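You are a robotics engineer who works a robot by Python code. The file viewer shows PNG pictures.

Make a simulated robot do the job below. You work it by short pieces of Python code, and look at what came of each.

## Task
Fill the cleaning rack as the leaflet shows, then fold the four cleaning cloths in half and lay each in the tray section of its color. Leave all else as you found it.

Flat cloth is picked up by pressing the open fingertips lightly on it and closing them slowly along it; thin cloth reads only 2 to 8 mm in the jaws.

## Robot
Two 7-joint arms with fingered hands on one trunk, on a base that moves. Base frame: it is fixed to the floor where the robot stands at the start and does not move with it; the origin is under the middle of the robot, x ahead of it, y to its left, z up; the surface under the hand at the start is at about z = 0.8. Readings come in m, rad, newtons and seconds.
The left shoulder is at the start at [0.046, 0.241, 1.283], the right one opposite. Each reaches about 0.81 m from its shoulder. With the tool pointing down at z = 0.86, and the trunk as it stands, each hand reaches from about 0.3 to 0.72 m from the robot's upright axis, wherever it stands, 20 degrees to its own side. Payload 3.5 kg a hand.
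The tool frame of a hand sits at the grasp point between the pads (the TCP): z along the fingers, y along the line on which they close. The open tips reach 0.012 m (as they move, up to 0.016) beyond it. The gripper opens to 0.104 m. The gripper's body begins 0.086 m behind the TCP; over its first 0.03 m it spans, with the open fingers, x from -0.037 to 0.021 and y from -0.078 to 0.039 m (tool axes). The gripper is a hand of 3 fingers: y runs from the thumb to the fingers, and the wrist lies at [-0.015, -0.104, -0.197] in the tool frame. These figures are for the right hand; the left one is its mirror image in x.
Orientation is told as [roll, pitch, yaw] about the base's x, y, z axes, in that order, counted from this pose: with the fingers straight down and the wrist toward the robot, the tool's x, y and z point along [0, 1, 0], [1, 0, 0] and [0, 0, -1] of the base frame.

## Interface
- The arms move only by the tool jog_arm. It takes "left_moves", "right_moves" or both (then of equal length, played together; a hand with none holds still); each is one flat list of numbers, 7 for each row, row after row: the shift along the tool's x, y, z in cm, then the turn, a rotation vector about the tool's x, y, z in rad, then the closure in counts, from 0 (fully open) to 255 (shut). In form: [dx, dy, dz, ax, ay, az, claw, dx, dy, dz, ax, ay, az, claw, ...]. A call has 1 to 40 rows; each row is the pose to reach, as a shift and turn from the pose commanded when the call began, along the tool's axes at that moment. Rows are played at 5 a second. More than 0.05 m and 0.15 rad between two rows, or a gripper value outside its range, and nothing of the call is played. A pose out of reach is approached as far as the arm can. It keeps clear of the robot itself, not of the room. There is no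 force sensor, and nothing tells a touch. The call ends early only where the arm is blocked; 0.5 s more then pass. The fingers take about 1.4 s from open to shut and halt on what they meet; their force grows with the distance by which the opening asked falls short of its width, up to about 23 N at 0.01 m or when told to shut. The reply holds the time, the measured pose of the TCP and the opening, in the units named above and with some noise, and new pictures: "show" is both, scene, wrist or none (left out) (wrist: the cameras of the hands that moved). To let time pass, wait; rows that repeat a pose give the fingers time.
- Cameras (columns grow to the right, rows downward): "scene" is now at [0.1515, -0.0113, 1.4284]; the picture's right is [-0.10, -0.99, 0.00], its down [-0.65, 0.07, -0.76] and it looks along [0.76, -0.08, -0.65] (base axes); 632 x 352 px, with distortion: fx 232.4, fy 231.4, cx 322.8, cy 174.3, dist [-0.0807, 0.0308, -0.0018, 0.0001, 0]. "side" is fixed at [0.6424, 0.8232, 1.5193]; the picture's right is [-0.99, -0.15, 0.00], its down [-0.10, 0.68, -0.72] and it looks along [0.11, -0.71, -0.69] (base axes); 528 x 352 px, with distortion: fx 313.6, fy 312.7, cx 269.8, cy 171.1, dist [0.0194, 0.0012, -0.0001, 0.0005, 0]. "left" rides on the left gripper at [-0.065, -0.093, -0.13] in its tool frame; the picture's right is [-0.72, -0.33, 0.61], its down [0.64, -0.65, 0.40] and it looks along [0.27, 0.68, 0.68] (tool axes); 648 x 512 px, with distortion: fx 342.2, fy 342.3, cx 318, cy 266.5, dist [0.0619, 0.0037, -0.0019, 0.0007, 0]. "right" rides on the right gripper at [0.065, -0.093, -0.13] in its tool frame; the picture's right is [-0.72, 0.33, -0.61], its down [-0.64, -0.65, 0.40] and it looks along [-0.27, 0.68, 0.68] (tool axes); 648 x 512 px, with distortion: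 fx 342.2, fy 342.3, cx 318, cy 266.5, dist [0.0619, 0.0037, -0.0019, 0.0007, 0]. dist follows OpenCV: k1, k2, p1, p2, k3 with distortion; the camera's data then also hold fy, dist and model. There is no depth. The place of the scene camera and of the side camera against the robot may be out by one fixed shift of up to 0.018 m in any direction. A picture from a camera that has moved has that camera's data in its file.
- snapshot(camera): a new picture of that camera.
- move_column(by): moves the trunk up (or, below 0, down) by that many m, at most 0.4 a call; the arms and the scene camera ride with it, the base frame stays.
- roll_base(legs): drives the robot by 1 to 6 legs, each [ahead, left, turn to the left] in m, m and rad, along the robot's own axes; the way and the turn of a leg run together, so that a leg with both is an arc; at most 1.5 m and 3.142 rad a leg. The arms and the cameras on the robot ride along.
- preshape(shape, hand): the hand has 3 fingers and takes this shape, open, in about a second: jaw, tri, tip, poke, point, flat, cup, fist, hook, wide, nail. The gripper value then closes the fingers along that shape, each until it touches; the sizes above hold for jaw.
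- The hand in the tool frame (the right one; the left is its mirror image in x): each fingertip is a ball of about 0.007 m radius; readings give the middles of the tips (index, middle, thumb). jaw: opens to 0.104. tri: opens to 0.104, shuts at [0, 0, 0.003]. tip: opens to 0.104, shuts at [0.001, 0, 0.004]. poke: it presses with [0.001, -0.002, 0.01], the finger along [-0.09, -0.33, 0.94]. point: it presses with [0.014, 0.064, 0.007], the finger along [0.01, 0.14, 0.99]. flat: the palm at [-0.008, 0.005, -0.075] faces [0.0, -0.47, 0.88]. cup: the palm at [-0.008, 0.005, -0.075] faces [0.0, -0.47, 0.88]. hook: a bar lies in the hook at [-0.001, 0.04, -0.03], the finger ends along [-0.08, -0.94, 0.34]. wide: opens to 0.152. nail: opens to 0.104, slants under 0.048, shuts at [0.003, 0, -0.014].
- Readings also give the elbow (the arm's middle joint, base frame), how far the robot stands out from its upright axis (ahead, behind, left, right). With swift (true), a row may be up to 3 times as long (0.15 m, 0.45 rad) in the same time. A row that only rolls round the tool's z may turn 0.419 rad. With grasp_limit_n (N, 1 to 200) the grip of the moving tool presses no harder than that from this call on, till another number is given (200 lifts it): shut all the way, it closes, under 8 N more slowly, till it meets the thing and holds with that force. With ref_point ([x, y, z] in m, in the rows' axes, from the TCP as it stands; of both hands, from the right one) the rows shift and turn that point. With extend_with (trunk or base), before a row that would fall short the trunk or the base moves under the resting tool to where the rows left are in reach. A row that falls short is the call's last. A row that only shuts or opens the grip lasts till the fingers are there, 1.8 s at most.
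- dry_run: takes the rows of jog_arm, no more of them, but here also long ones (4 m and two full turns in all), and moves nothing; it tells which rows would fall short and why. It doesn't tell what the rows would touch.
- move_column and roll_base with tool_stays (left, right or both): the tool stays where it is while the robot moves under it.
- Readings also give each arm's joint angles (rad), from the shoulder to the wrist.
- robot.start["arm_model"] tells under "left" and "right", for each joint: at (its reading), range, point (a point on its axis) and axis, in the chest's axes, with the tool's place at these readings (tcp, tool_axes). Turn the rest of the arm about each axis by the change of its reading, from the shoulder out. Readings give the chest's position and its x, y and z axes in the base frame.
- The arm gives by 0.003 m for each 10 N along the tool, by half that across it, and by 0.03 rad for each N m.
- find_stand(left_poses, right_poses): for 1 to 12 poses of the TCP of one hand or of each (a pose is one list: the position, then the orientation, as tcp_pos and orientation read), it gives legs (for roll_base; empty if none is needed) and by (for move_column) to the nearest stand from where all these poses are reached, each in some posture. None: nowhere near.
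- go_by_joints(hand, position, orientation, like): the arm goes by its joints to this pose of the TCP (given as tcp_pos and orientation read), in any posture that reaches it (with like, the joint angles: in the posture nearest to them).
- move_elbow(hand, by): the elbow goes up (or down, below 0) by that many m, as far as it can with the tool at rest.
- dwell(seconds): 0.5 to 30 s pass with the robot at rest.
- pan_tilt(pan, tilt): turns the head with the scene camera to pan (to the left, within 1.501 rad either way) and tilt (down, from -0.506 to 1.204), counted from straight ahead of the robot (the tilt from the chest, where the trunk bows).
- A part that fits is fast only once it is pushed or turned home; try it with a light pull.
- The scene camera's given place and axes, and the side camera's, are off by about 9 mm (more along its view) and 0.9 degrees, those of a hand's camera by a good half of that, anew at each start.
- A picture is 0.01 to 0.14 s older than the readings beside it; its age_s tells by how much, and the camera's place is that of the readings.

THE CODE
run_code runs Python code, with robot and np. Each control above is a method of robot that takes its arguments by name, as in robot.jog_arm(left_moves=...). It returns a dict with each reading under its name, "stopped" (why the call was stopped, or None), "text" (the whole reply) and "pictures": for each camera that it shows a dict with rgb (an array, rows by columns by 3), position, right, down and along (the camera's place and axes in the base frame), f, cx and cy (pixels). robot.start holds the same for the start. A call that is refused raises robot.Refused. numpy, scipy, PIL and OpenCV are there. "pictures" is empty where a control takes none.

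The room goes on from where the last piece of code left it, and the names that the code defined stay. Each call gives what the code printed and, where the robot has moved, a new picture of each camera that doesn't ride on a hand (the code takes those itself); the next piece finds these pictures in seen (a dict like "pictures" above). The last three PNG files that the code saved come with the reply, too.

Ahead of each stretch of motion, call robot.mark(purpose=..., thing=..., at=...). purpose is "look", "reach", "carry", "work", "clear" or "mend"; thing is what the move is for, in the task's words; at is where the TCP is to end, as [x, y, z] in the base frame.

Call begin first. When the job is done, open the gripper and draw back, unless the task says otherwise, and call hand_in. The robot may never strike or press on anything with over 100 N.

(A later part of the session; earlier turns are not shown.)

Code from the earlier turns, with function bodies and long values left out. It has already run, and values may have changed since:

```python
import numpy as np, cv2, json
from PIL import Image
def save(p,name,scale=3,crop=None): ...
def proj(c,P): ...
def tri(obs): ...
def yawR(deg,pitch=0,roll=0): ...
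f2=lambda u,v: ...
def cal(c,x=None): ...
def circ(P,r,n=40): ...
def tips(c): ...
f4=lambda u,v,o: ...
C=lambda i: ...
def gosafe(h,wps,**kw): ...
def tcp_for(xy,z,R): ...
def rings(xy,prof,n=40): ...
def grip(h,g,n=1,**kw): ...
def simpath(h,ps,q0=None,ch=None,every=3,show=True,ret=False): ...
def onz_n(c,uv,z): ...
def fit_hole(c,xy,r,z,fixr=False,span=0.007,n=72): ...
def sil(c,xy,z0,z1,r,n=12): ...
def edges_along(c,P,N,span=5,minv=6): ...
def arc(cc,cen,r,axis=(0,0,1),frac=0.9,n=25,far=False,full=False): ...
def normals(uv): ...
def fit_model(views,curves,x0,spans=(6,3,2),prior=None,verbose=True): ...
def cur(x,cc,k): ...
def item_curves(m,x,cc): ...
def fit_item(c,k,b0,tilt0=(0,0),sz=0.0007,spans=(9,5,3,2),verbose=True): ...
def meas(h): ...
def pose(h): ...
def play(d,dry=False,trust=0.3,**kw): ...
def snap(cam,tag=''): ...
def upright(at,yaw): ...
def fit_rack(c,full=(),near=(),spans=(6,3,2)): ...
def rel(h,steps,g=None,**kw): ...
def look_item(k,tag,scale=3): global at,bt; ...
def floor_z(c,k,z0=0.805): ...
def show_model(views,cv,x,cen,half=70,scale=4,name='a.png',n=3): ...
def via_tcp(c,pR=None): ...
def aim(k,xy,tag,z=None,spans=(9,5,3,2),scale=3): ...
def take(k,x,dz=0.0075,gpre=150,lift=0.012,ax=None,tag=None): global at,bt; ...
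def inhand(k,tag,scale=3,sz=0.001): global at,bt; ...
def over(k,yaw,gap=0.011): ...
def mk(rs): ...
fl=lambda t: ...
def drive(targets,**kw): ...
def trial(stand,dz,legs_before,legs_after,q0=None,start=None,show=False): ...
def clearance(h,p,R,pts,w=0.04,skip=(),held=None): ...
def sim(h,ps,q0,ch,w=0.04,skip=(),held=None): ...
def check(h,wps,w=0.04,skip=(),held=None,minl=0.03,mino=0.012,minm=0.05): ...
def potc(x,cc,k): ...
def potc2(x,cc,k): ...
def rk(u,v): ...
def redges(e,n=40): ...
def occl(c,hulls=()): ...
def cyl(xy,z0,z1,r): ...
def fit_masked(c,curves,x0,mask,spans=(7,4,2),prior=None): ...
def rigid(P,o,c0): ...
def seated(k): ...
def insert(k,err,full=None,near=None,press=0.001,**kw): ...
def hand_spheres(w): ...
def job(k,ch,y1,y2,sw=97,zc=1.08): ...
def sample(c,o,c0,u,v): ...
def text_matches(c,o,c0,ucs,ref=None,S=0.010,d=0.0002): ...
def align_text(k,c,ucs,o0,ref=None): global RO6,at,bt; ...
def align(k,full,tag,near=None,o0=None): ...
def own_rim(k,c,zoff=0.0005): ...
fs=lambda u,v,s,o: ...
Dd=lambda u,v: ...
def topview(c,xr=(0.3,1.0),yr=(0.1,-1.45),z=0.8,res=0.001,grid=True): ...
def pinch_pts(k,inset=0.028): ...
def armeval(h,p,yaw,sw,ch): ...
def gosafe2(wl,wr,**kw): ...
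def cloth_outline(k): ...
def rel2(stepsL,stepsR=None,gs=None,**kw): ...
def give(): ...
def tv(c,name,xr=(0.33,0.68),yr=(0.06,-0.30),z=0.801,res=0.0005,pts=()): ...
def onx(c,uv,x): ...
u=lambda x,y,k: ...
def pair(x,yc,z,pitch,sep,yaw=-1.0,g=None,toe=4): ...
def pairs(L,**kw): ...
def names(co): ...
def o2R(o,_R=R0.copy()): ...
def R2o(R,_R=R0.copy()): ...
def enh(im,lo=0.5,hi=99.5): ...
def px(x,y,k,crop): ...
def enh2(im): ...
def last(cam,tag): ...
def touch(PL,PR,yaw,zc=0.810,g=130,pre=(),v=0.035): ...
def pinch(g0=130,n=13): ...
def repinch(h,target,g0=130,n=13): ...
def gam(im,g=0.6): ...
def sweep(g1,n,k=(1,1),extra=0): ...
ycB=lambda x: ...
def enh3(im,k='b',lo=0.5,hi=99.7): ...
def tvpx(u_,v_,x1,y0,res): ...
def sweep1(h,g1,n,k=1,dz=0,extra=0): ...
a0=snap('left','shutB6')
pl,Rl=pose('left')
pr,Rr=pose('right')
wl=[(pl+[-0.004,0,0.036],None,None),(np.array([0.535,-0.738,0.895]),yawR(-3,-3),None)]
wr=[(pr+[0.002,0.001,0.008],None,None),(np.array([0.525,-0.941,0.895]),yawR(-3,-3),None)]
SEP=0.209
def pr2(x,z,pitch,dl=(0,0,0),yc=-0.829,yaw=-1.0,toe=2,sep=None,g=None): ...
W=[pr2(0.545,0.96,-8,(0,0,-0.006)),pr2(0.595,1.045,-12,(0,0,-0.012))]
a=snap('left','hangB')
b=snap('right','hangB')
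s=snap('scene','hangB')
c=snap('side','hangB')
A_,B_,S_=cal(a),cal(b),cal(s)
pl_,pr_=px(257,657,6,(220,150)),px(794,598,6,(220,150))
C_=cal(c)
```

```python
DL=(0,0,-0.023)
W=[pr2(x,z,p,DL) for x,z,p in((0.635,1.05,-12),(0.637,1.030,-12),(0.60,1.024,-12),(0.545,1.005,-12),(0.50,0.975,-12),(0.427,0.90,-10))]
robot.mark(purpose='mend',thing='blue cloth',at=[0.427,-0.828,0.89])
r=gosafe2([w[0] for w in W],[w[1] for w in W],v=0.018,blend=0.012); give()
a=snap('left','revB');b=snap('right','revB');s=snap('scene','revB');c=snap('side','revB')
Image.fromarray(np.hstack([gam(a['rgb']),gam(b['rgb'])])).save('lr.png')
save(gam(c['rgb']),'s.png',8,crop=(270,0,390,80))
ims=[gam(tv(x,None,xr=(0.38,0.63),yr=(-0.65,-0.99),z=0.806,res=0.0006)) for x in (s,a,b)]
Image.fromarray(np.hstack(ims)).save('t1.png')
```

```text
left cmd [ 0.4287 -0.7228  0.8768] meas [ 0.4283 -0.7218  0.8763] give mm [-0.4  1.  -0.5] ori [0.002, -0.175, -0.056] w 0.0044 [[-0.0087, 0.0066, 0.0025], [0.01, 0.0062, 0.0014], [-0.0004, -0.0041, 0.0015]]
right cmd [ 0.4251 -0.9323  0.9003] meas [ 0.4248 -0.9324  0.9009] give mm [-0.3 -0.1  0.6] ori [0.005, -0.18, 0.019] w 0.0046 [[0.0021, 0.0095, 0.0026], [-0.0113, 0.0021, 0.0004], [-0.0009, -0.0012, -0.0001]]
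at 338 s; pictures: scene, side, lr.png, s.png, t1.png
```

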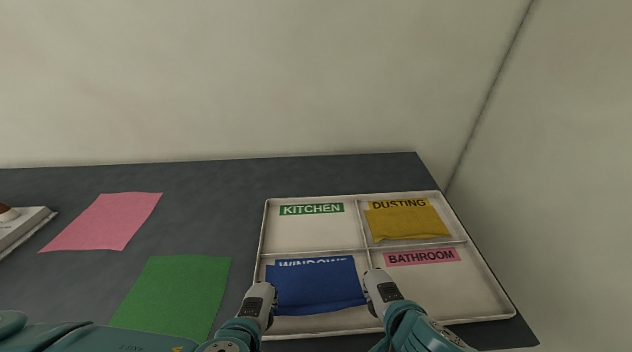

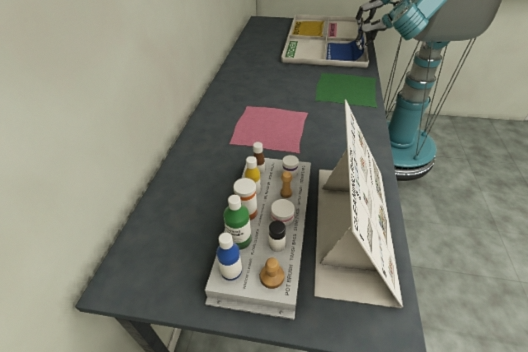

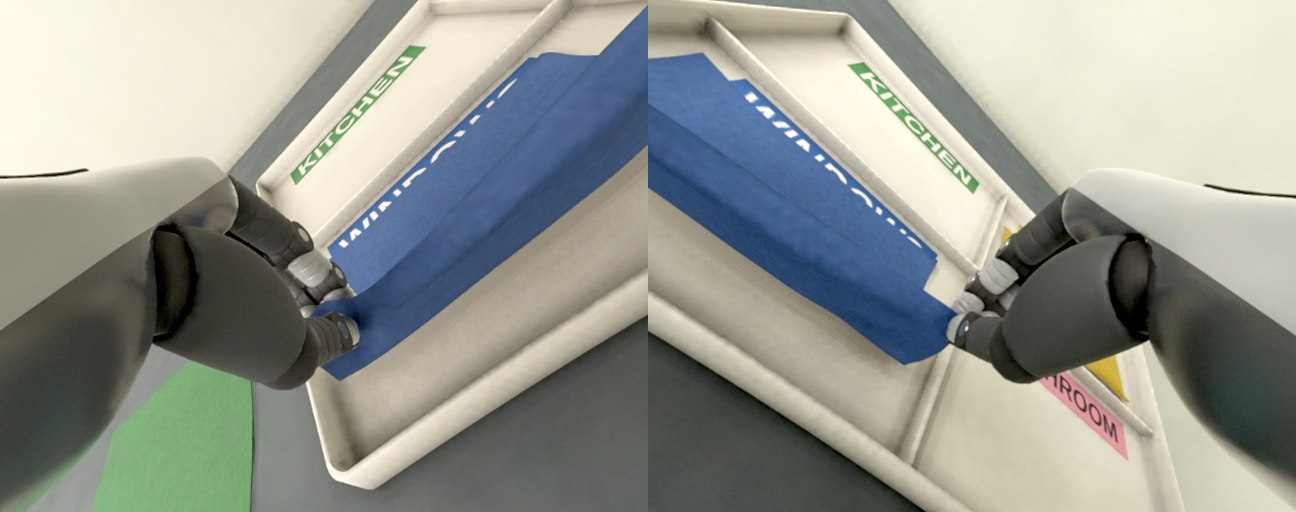

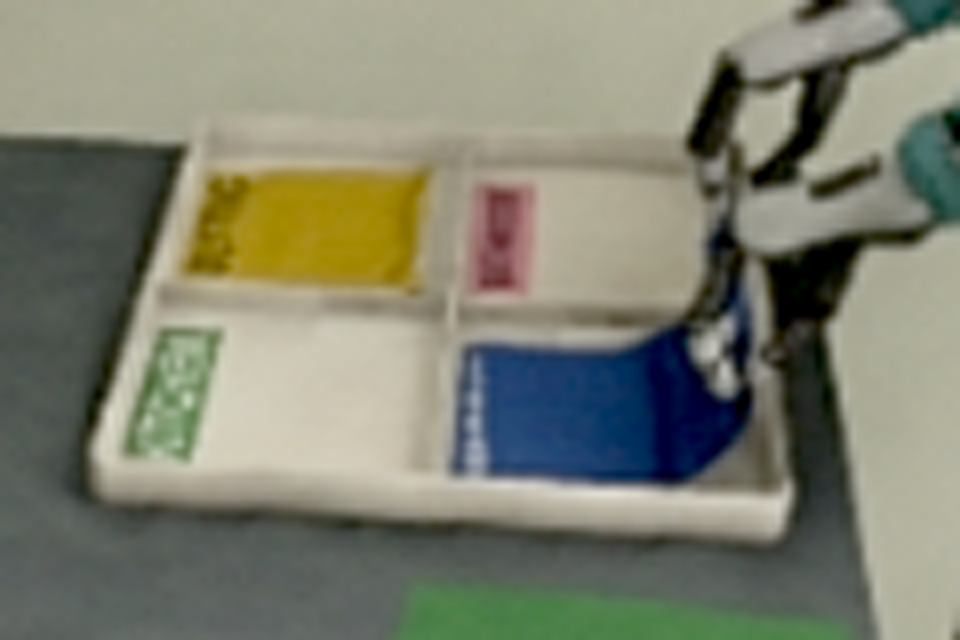

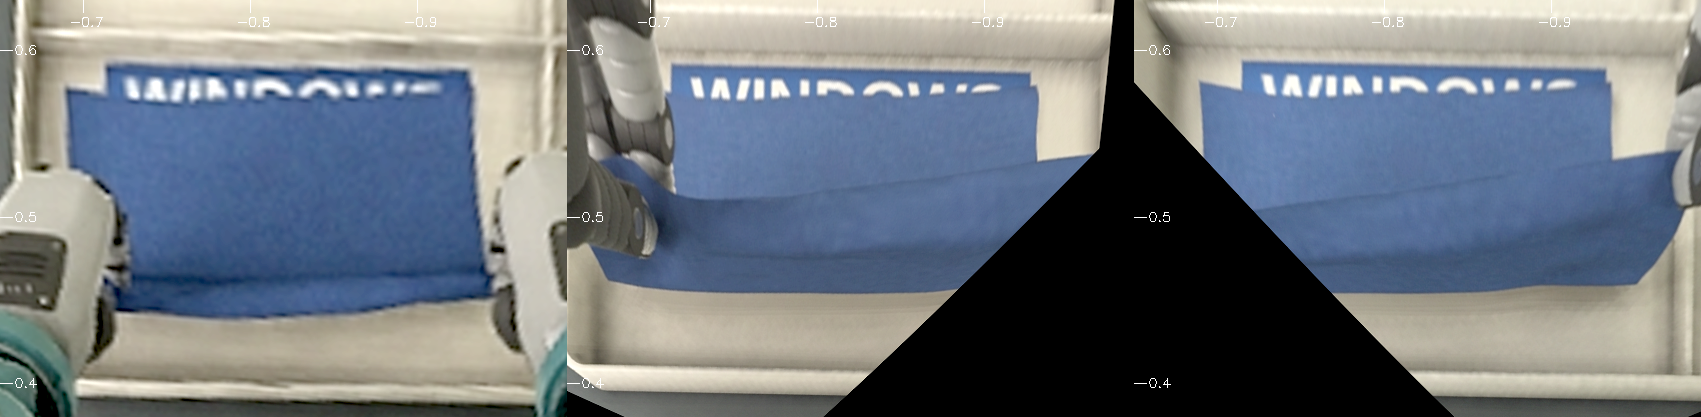

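```python
yl,yr=-0.7155,-0.9245
wl=[(np.array([0.46,yl-0.002,0.877]),yawR(-2,-3),None),(np.array([0.49,yl,0.851]),yawR(-2,6),None),(np.array([0.515,yl,0.828]),yawR(-2,12),None)]
wr=[(np.array([0.457,yr-0.002,0.900]),yawR(2,-3),None),(np.array([0.502,yr,0.861]),yawR(2,6),None),(np.array([0.537,yr+0.001,0.828]),yawR(2,12),None)]
robot.mark(purpose='work',thing='blue cloth',at=[0.526,-0.82,0.828])
r=gosafe2(wl,wr,v=0.013,w=0.06,blend=0.01); give()
a=snap('left','foldB');b=snap('right','foldB');s=snap('scene','foldB');c=snap('side','foldB')
Image.fromarray(np.hstack([gam(a['rgb']),gam(b['rgb'])])).save('lr.png')
save(gam(c['rgb']),'s.png',8,crop=(270,0,390,80))
ims=[gam(tv(x,None,xr=(0.38,0.63),yr=(-0.65,-0.99),z=0.808,res=0.0006)) for x in (s,a,b)]
Image.fromarray(np.hstack(ims)).save('t1.png')
```

```text
left cmd [ 0.515  -0.7156  0.8279] meas [ 0.5151 -0.7159  0.8278] give mm [ 0.1 -0.3 -0.1] ori [0.001, 0.211, -0.038] w 0.0037 [[-0.0087, 0.0066, 0.0025], [0.01, 0.0062, 0.0014], [0.0001, -0.0041, 0.0014]]
right cmd [ 0.5373 -0.9237  0.8277] meas [ 0.5381 -0.9242  0.827 ] give mm [ 0.8 -0.5 -0.7] ori [0.005, 0.205, 0.035] w 0.0046 [[0.0021, 0.0095, 0.0026], [-0.0113, 0.0021, 0.0004], [-0.0009, -0.0012, -0.0001]]
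at 341 s; pictures: scene, side, lr.png, s.png, t1.png
```

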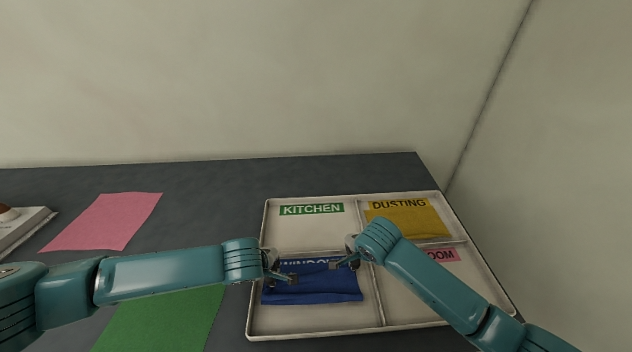

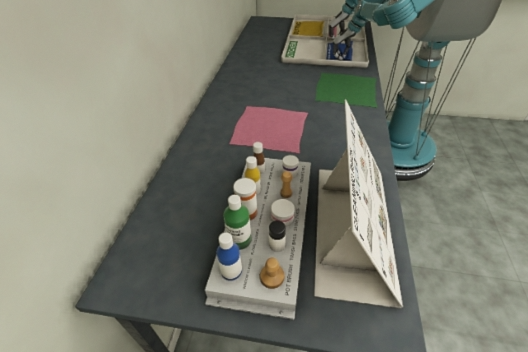

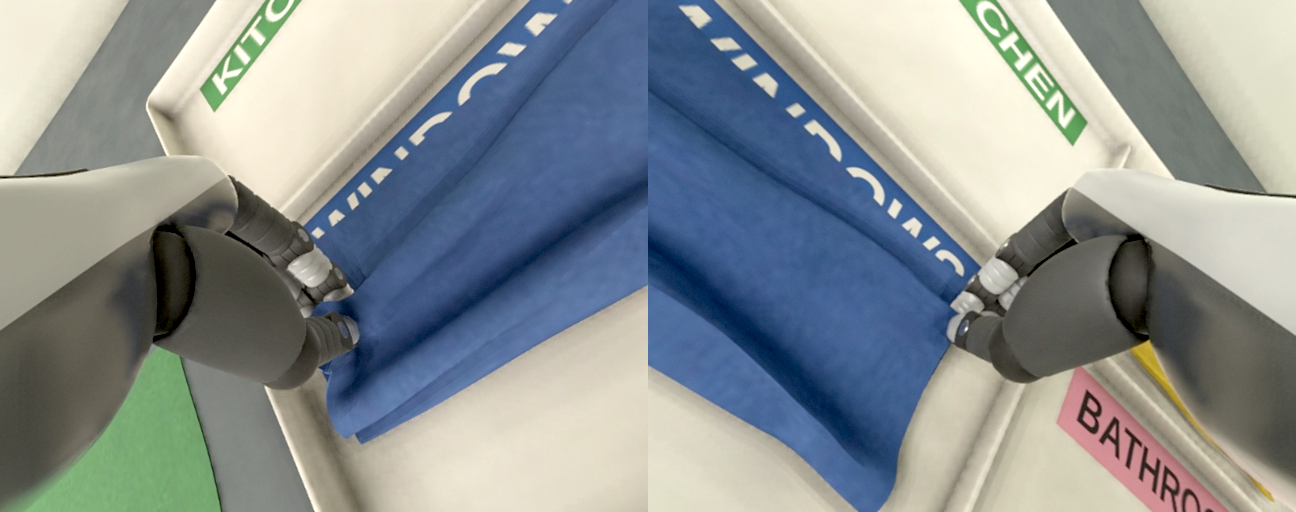

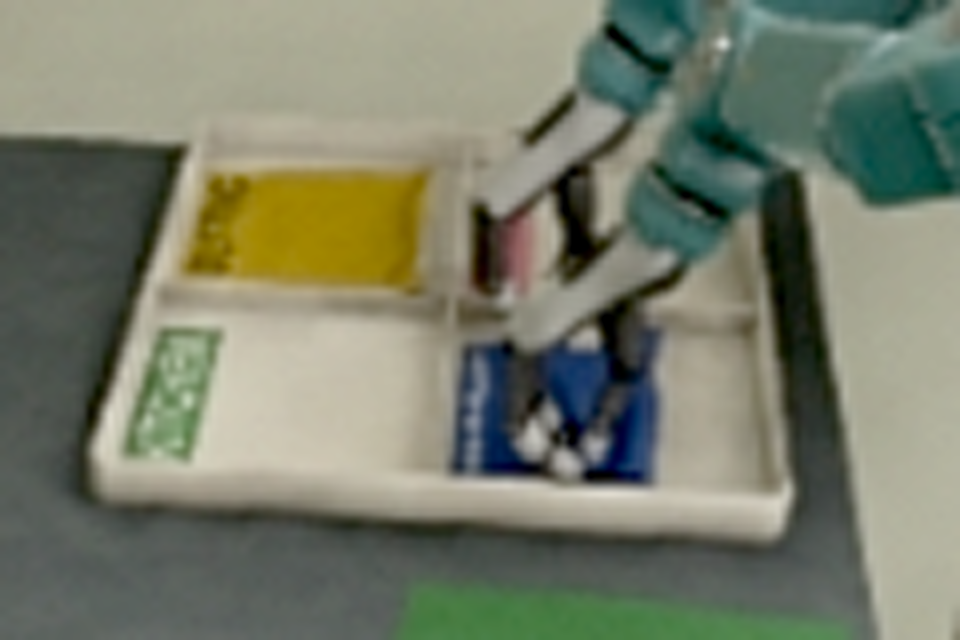

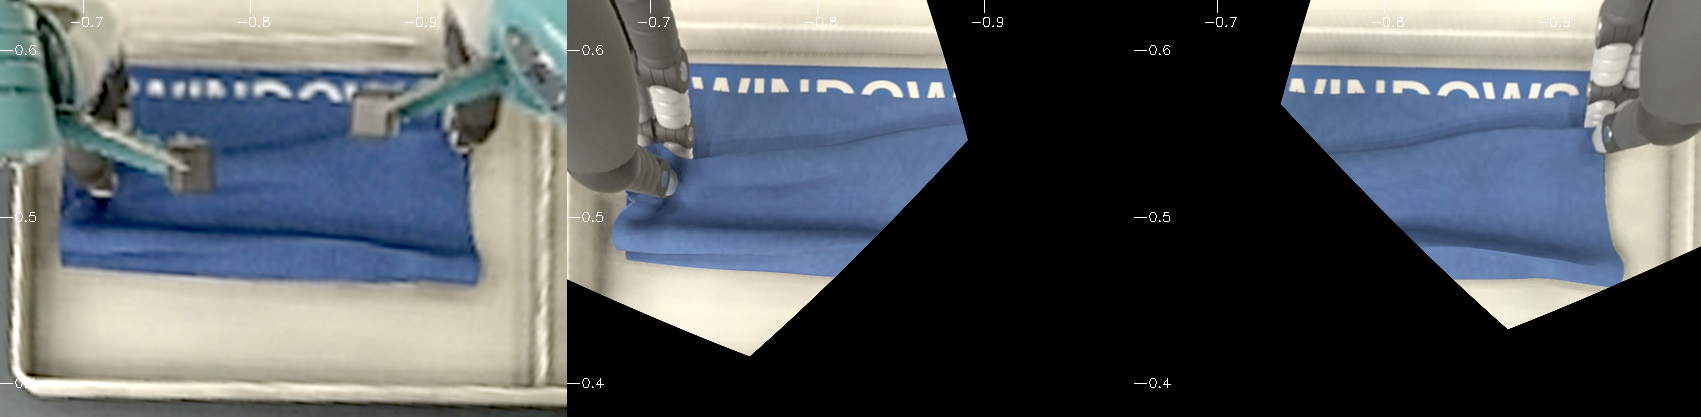

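```python
Image.fromarray(np.hstack([cv2.resize(gam(a['rgb'],0.75)[320:470,300:450],None,fx=6,fy=6,interpolation=cv2.INTER_CUBIC),cv2.resize(gam(b['rgb'],0.75)[362:512,130:280],None,fx=6,fy=6,interpolation=cv2.INTER_CUBIC)])).save('t1.png')
Image.fromarray(np.hstack([cv2.resize(enh3(a['rgb'])[100:470,278:648],None,fx=2.5,fy=2.5,interpolation=cv2.INTER_CUBIC),cv2.resize(enh3(b['rgb'])[142:512,0:370],None,fx=2.5,fy=2.5,interpolation=cv2.INTER_CUBIC)])).save('t2.png')
save(gam(s['rgb'],0.7),'sc.png',10,crop=(245,245,380,320))
```

```text
at 341 s; pictures: t1.png, t2.png, sc.png
```

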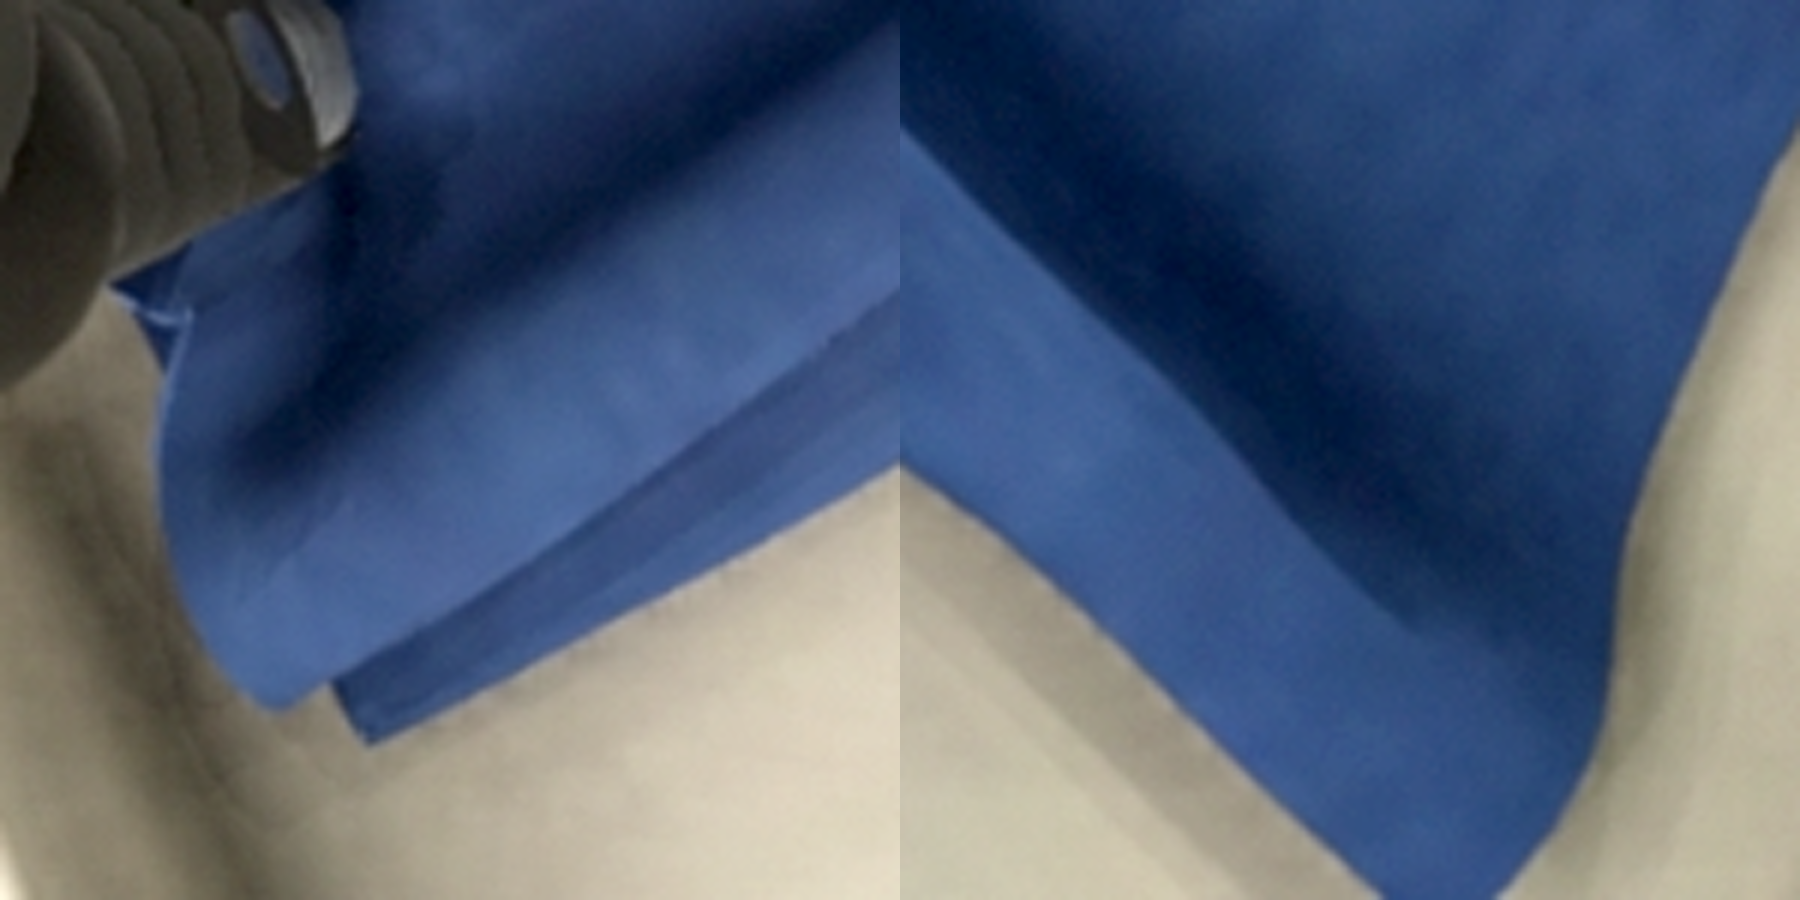

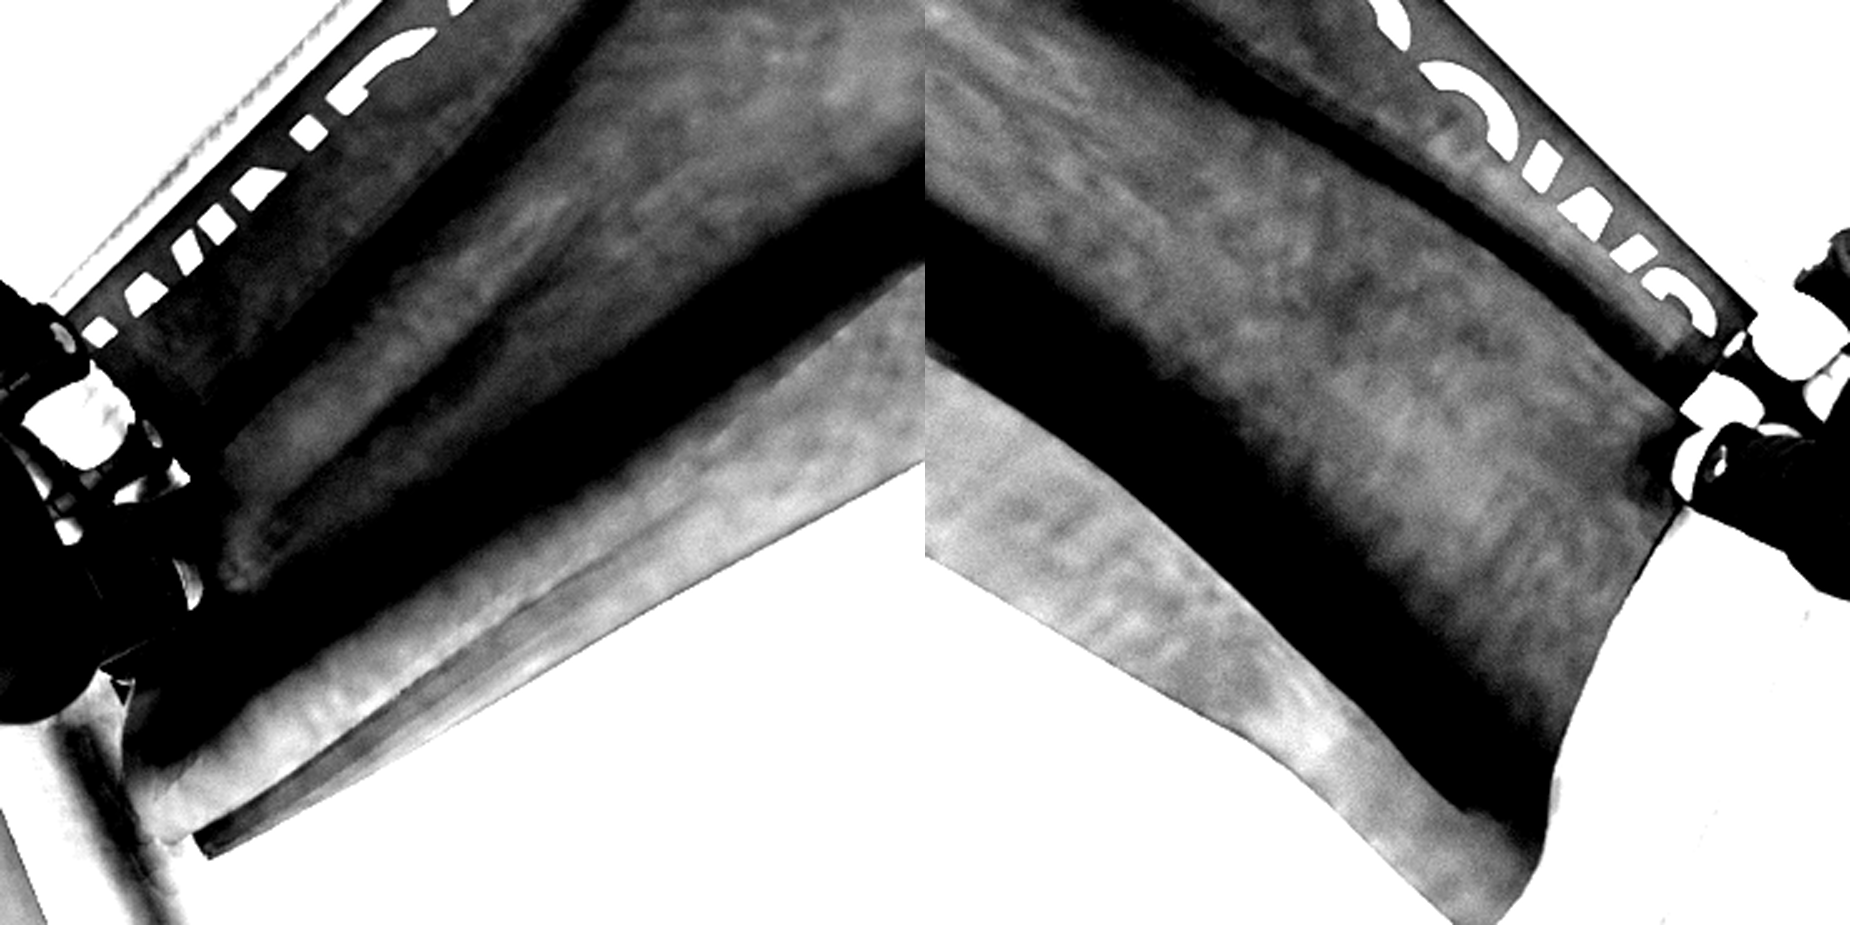

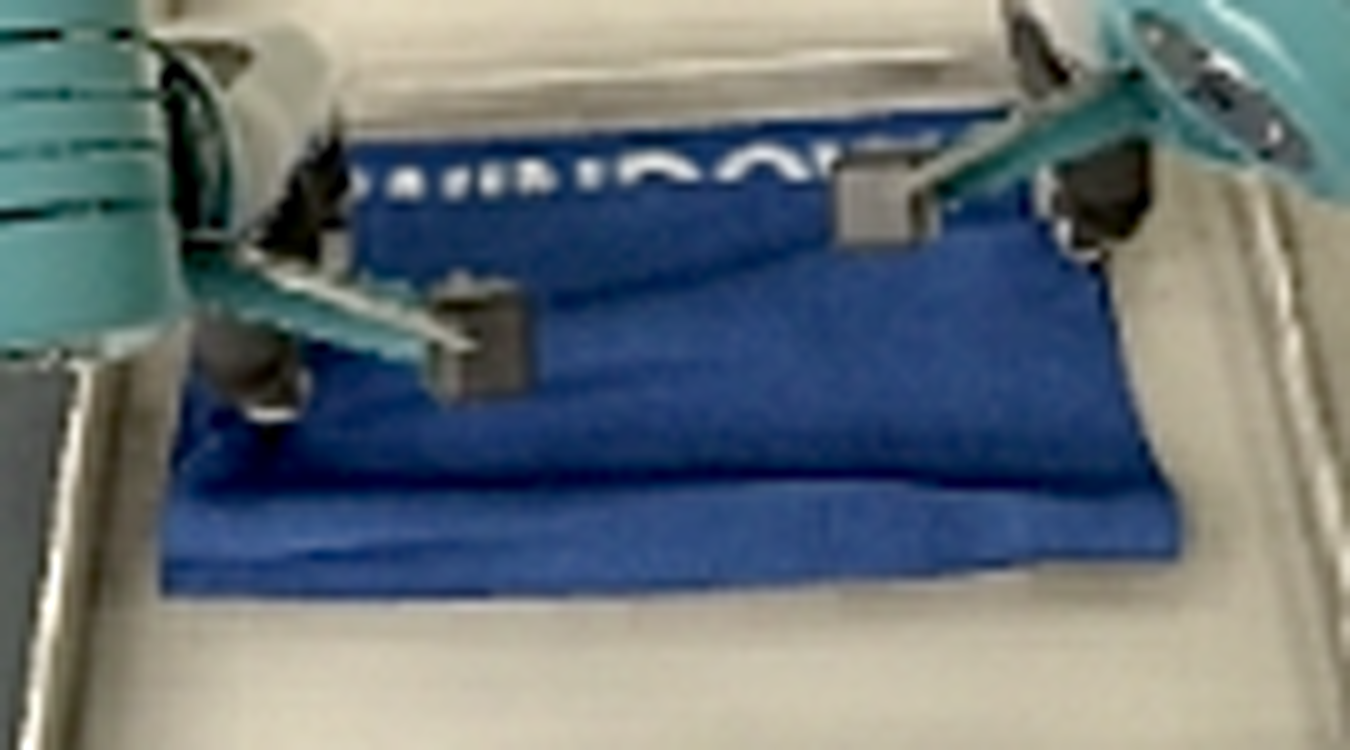

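```python
robot.mark(purpose='work',thing='blue cloth',at=[0.538,-0.82,0.828])
r=rel2([[0.005,0,0.001],[0.011,0,0.001],[0.016,0,0]],[[0.0027,0,0.001],[0.0055,0,0.001],[0.008,0,0]])
robot.mark(purpose='clear',thing='blue cloth',at=[0.52,-0.82,0.935])
zs=[0,0,0.001,0.003,0.008,0.02,0.042,0.068,0.092,0.107]
xl=[0.001,0.004,0.008,0.012,0.016,0.018,0.012,-0.002,-0.018,-0.03]; xr_=[0.001,0.002,0.004,0.005,0.006,0.006,0,-0.014,-0.031,-0.045]
gs=[238,218,198,180,168,160,150,140,130,120]
d={}
for h,xs,yy in(('left',xl,-2),('right',xr_,2)):
    p,R=pose(h); d[h]=[(p+[x_,0,z_],yawR(yy,12 if i<6 else 12-(i-5)*3.5),g_) for i,(x_,z_,g_) in enumerate(zip(xs,zs,gs))]
r=play(d,trust=0); give()
a=snap('left','relB3');b=snap('right','relB3');c=snap('side','relB3');s=snap('scene','relB3')
Image.fromarray(np.hstack([gam(a['rgb']),gam(b['rgb'])])).save('lr.png')
ims=[gam(tv(x,None,xr=(0.38,0.63),yr=(-0.65,-0.99),z=0.807,res=0.0006)) for x in (s,a,b)]
Image.fromarray(np.hstack(ims)).save('t1.png')
```

```text
left cmd [ 0.501  -0.7156  0.9349] meas [ 0.5014 -0.7132  0.9337] give mm [ 0.4  2.4 -1.2] ori [-0.003, -0.034, -0.028] w 0.0535 [[-0.0056, 0.0349, 0.0036], [0.0106, 0.0342, 0.0039], [-0.0002, -0.0348, 0.0037]]
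right cmd [ 0.5003 -0.9237  0.9347] meas [ 0.4982 -0.9221  0.9346] give mm [-2.1  1.6 -0.1] ori [0.0, -0.034, 0.033] w 0.0537 [[0.0061, 0.0353, 0.0039], [-0.0109, 0.0336, 0.0044], [-0.0003, -0.0344, 0.0032]]
at 345 s; pictures: scene, side, lr.png, t1.png
```

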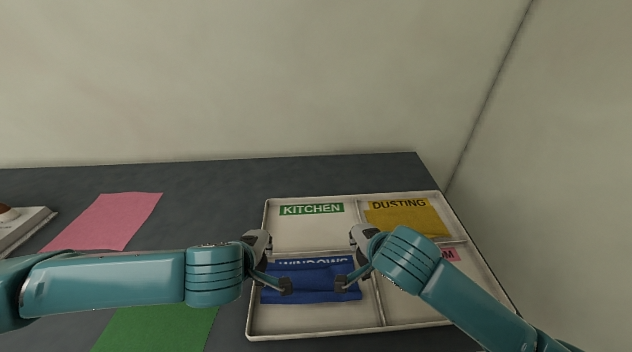

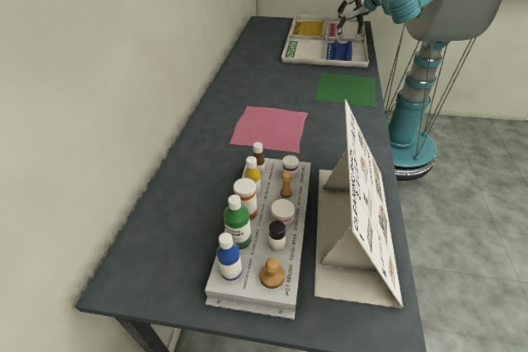

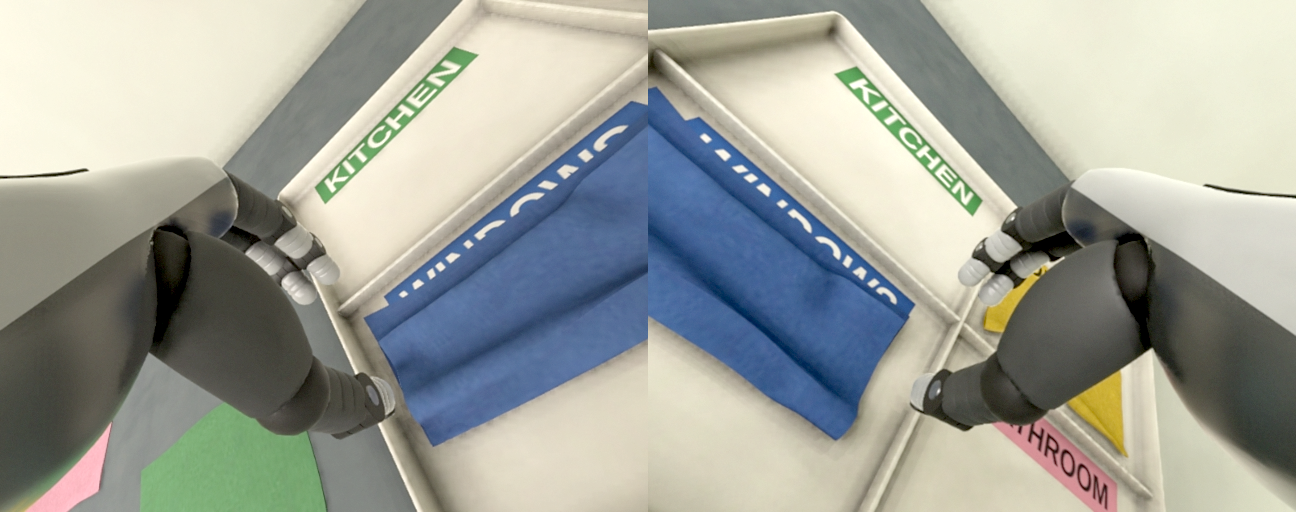

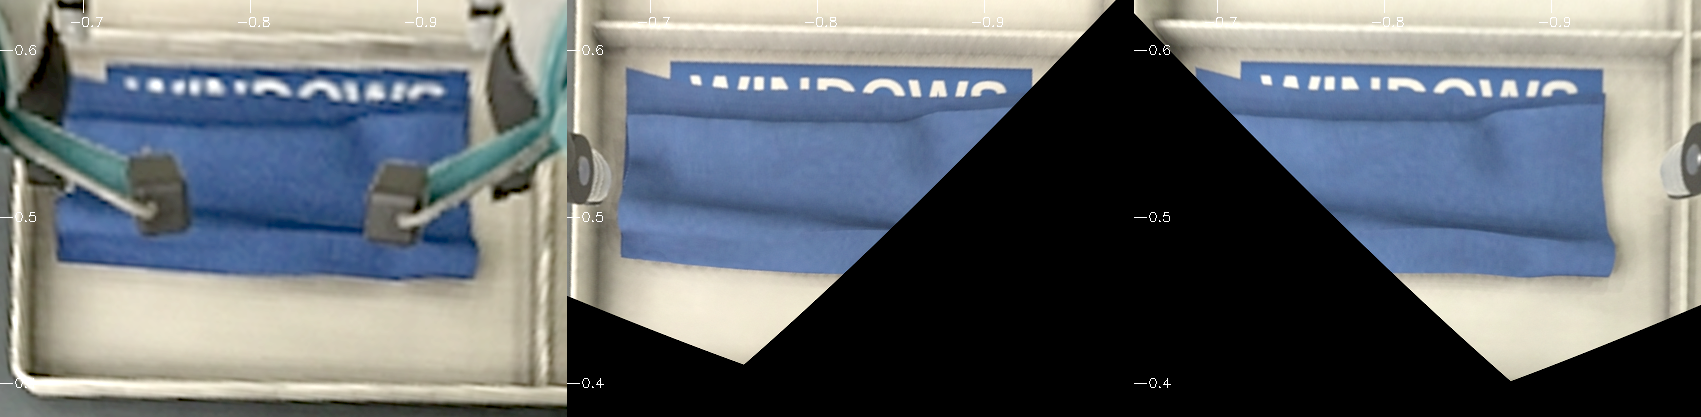

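```python
Image.fromarray(np.hstack([cv2.resize(gam(a['rgb'],0.75)[290:455,345:510],None,fx=5.5,fy=5.5,interpolation=cv2.INTER_CUBIC),cv2.resize(gam(b['rgb'],0.75)[280:445,120:285],None,fx=5.5,fy=5.5,interpolation=cv2.INTER_CUBIC)])).save('t1.png')
Image.fromarray(np.vstack([enh3(topview(x,(0.45,0.60),(-0.66,-0.98),0.807,0.00022,grid=False)) for x in (a,b)])).save('t2.png')
save(gam(c['rgb']),'s.png',10,crop=(300,20,380,75))
```

```text
at 345 s; pictures: t1.png, t2.png, s.png
```

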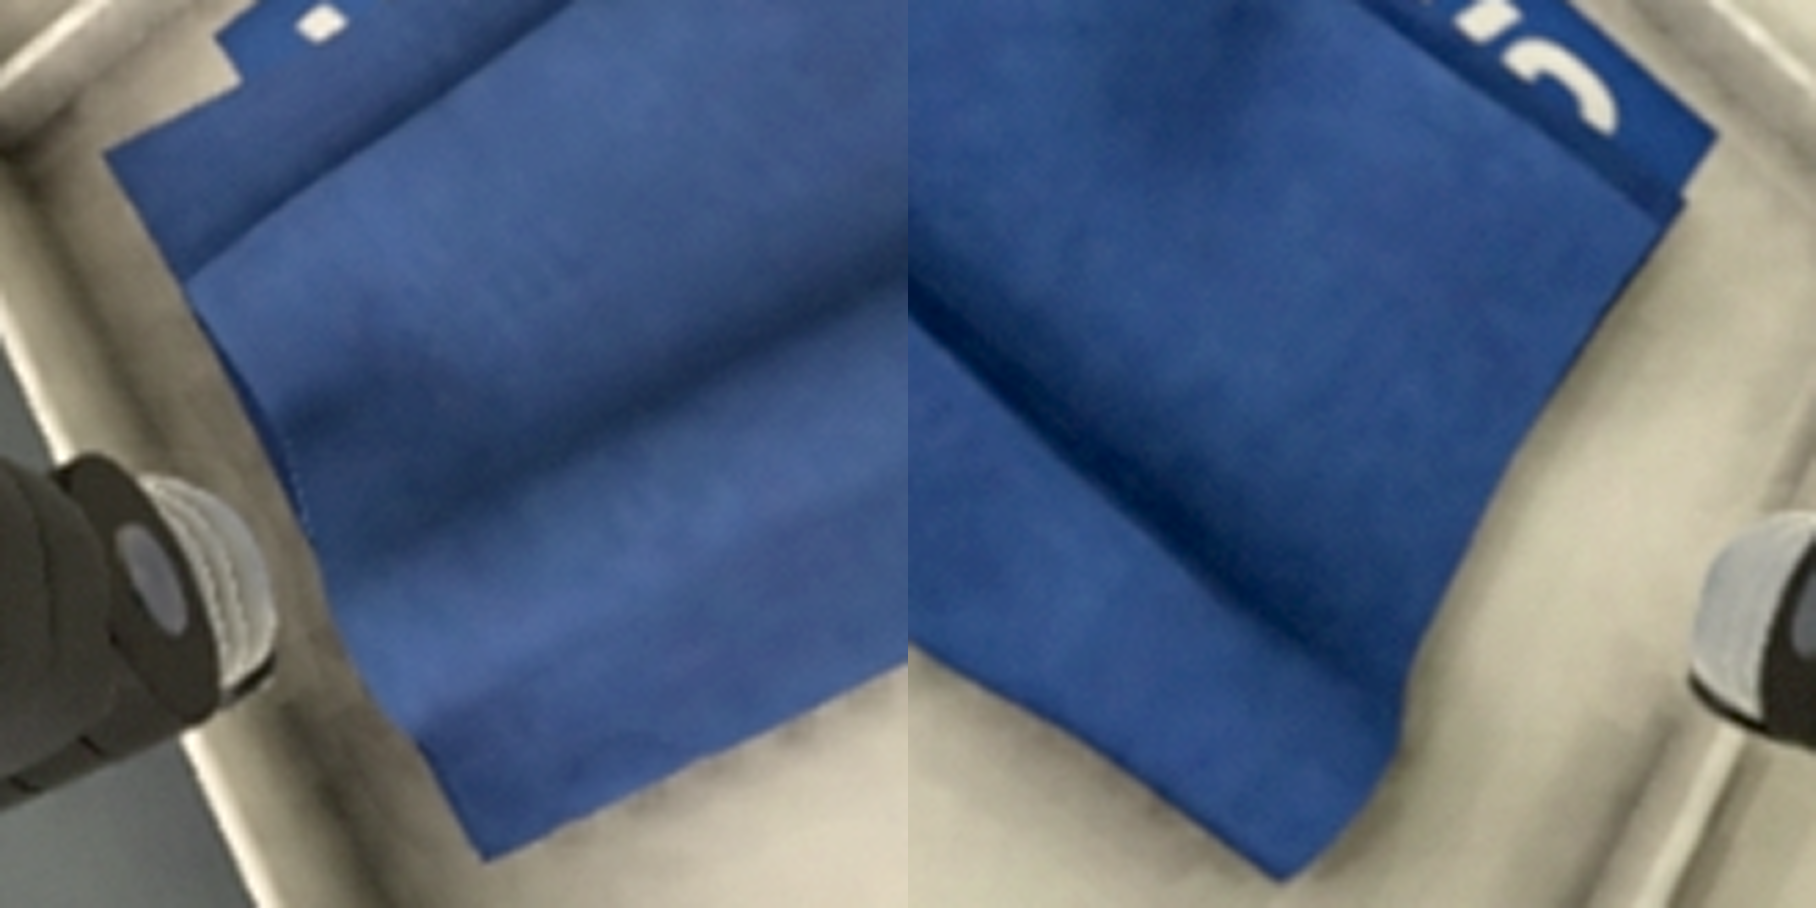

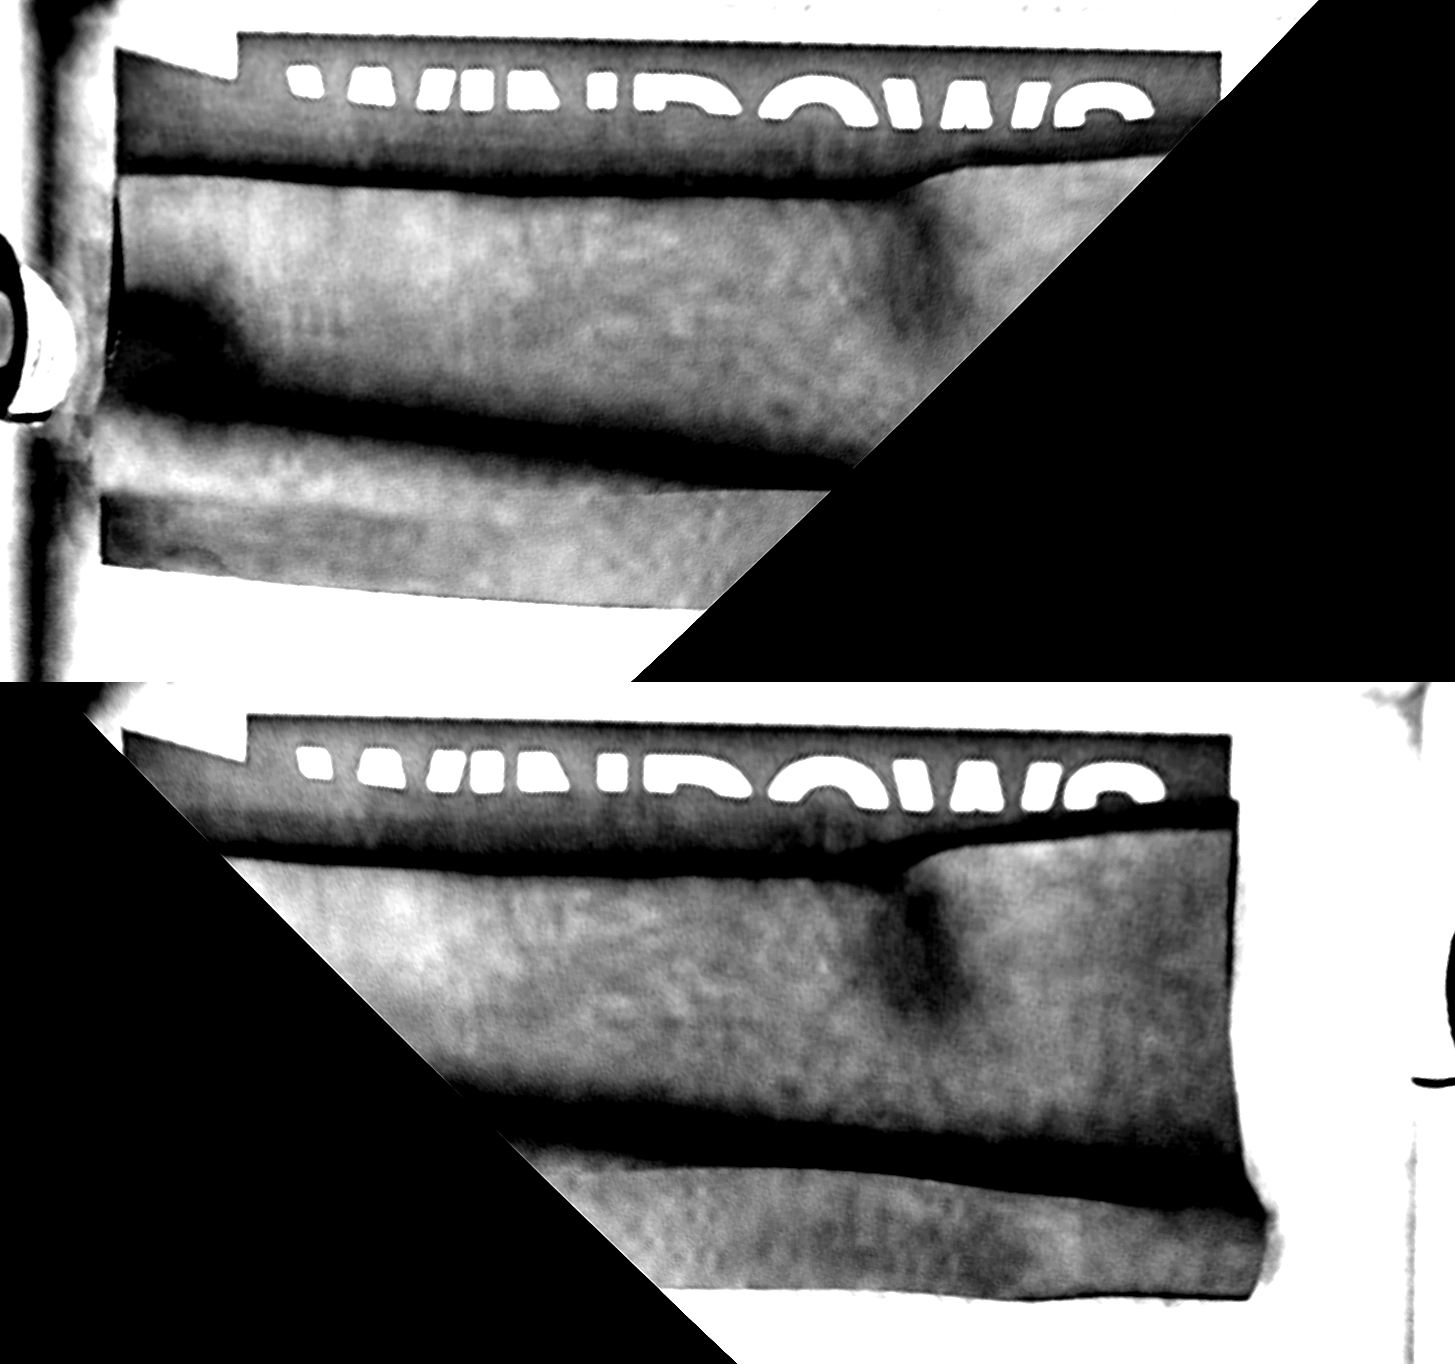

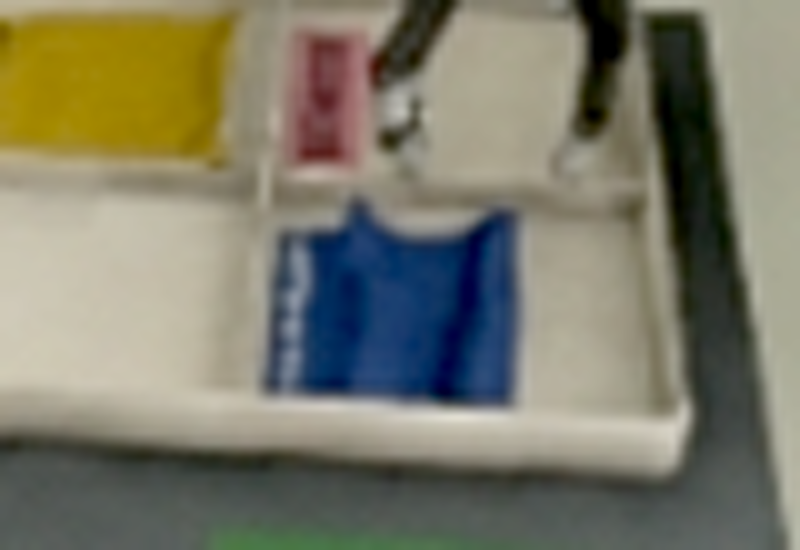

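```python
def hmap(c1,c2,xr,yr,zs=np.arange(0.800,0.842,0.001),res=0.0006,win=17):
    best=None; S=[]
    for z in zs:
        ims=[topview(x,xr,yr,z,res,grid=False).astype(np.float32).mean(2) for x in(c1,c2)]
        ok=(ims[0]>2)&(ims[1]>2)
        hp=[np.log(cv2.GaussianBlur(i,(0,0),1.0)+5)-np.log(cv2.GaussianBlur(i,(0,0),5)+5) for i in ims]
        f=lambda x:cv2.blur(x,(win*2+1,win))
        ncc=f(hp[0]*hp[1])/np.sqrt(f(hp[0]**2)*f(hp[1]**2)+1e-12); ncc[cv2.erode(ok.astype(np.uint8),np.ones((15,15)))==0]=-1; S.append(ncc)
    S=np.array(S); return zs[S.argmax(0)],S.max(0)
xr=(0.45,0.60);yr=(-0.70,-0.93)
Z,Q=hmap(a,b,xr,yr,win=9)
for y in(-0.77,-0.79,-0.81,-0.83,-0.85):
    j=int((yr[0]-y)/0.0006); print(y,' '.join('%d:%s'%(round(x*1000),('%d'%round((Z[int((xr[1]-x)/0.0006),j]-0.8)*1000)) if Q[int((xr[1]-x)/0.0006),j]>0.6 else '-') for x in np.arange(0.462,0.592,0.005)))
im=cv2.applyColorMap(np.clip((Z-0.8)/0.04*255,0,255).astype(np.uint8),cv2.COLORMAP_JET)[...,::-1].copy(); im[Q<0.55]=0
save(im,'t1.png',3)
```

```text
-0.77 462:- 467:- 472:- 477:- 482:- 487:- 492:- 497:- 502:- 507:37 512:7 517:4 522:4 527:- 532:41 537:40 542:38 547:24 552:15 557:29 562:22 567:15 572:29 577:0 582:1 587:11
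-0.79 462:- 467:- 472:- 477:- 482:- 487:- 492:39 497:14 502:11 507:5 512:5 517:6 522:7 527:6 532:41 537:39 542:37 547:28 552:20 557:13 562:5 567:35 572:39 577:1 582:1 587:11
-0.81 462:- 467:- 472:- 477:40 482:29 487:41 492:24 497:10 502:6 507:- 512:3 517:4 522:6 527:6 532:41 537:33 542:30 547:25 552:36 557:29 562:5 567:34 572:7 577:1 582:1 587:7
-0.83 462:- 467:- 472:- 477:- 482:- 487:25 492:19 497:7 502:0 507:4 512:1 517:5 522:5 527:12 532:41 537:33 542:15 547:16 552:34 557:12 562:5 567:12 572:3 577:1 582:2 587:4
-0.85 462:- 467:- 472:- 477:- 482:- 487:- 492:- 497:- 502:- 507:0 512:3 517:5 522:9 527:9 532:11 537:13 542:14 547:15 552:14 557:26 562:40 567:33 572:2 577:1 582:0 587:11
at 345 s; pictures: t1.png
```

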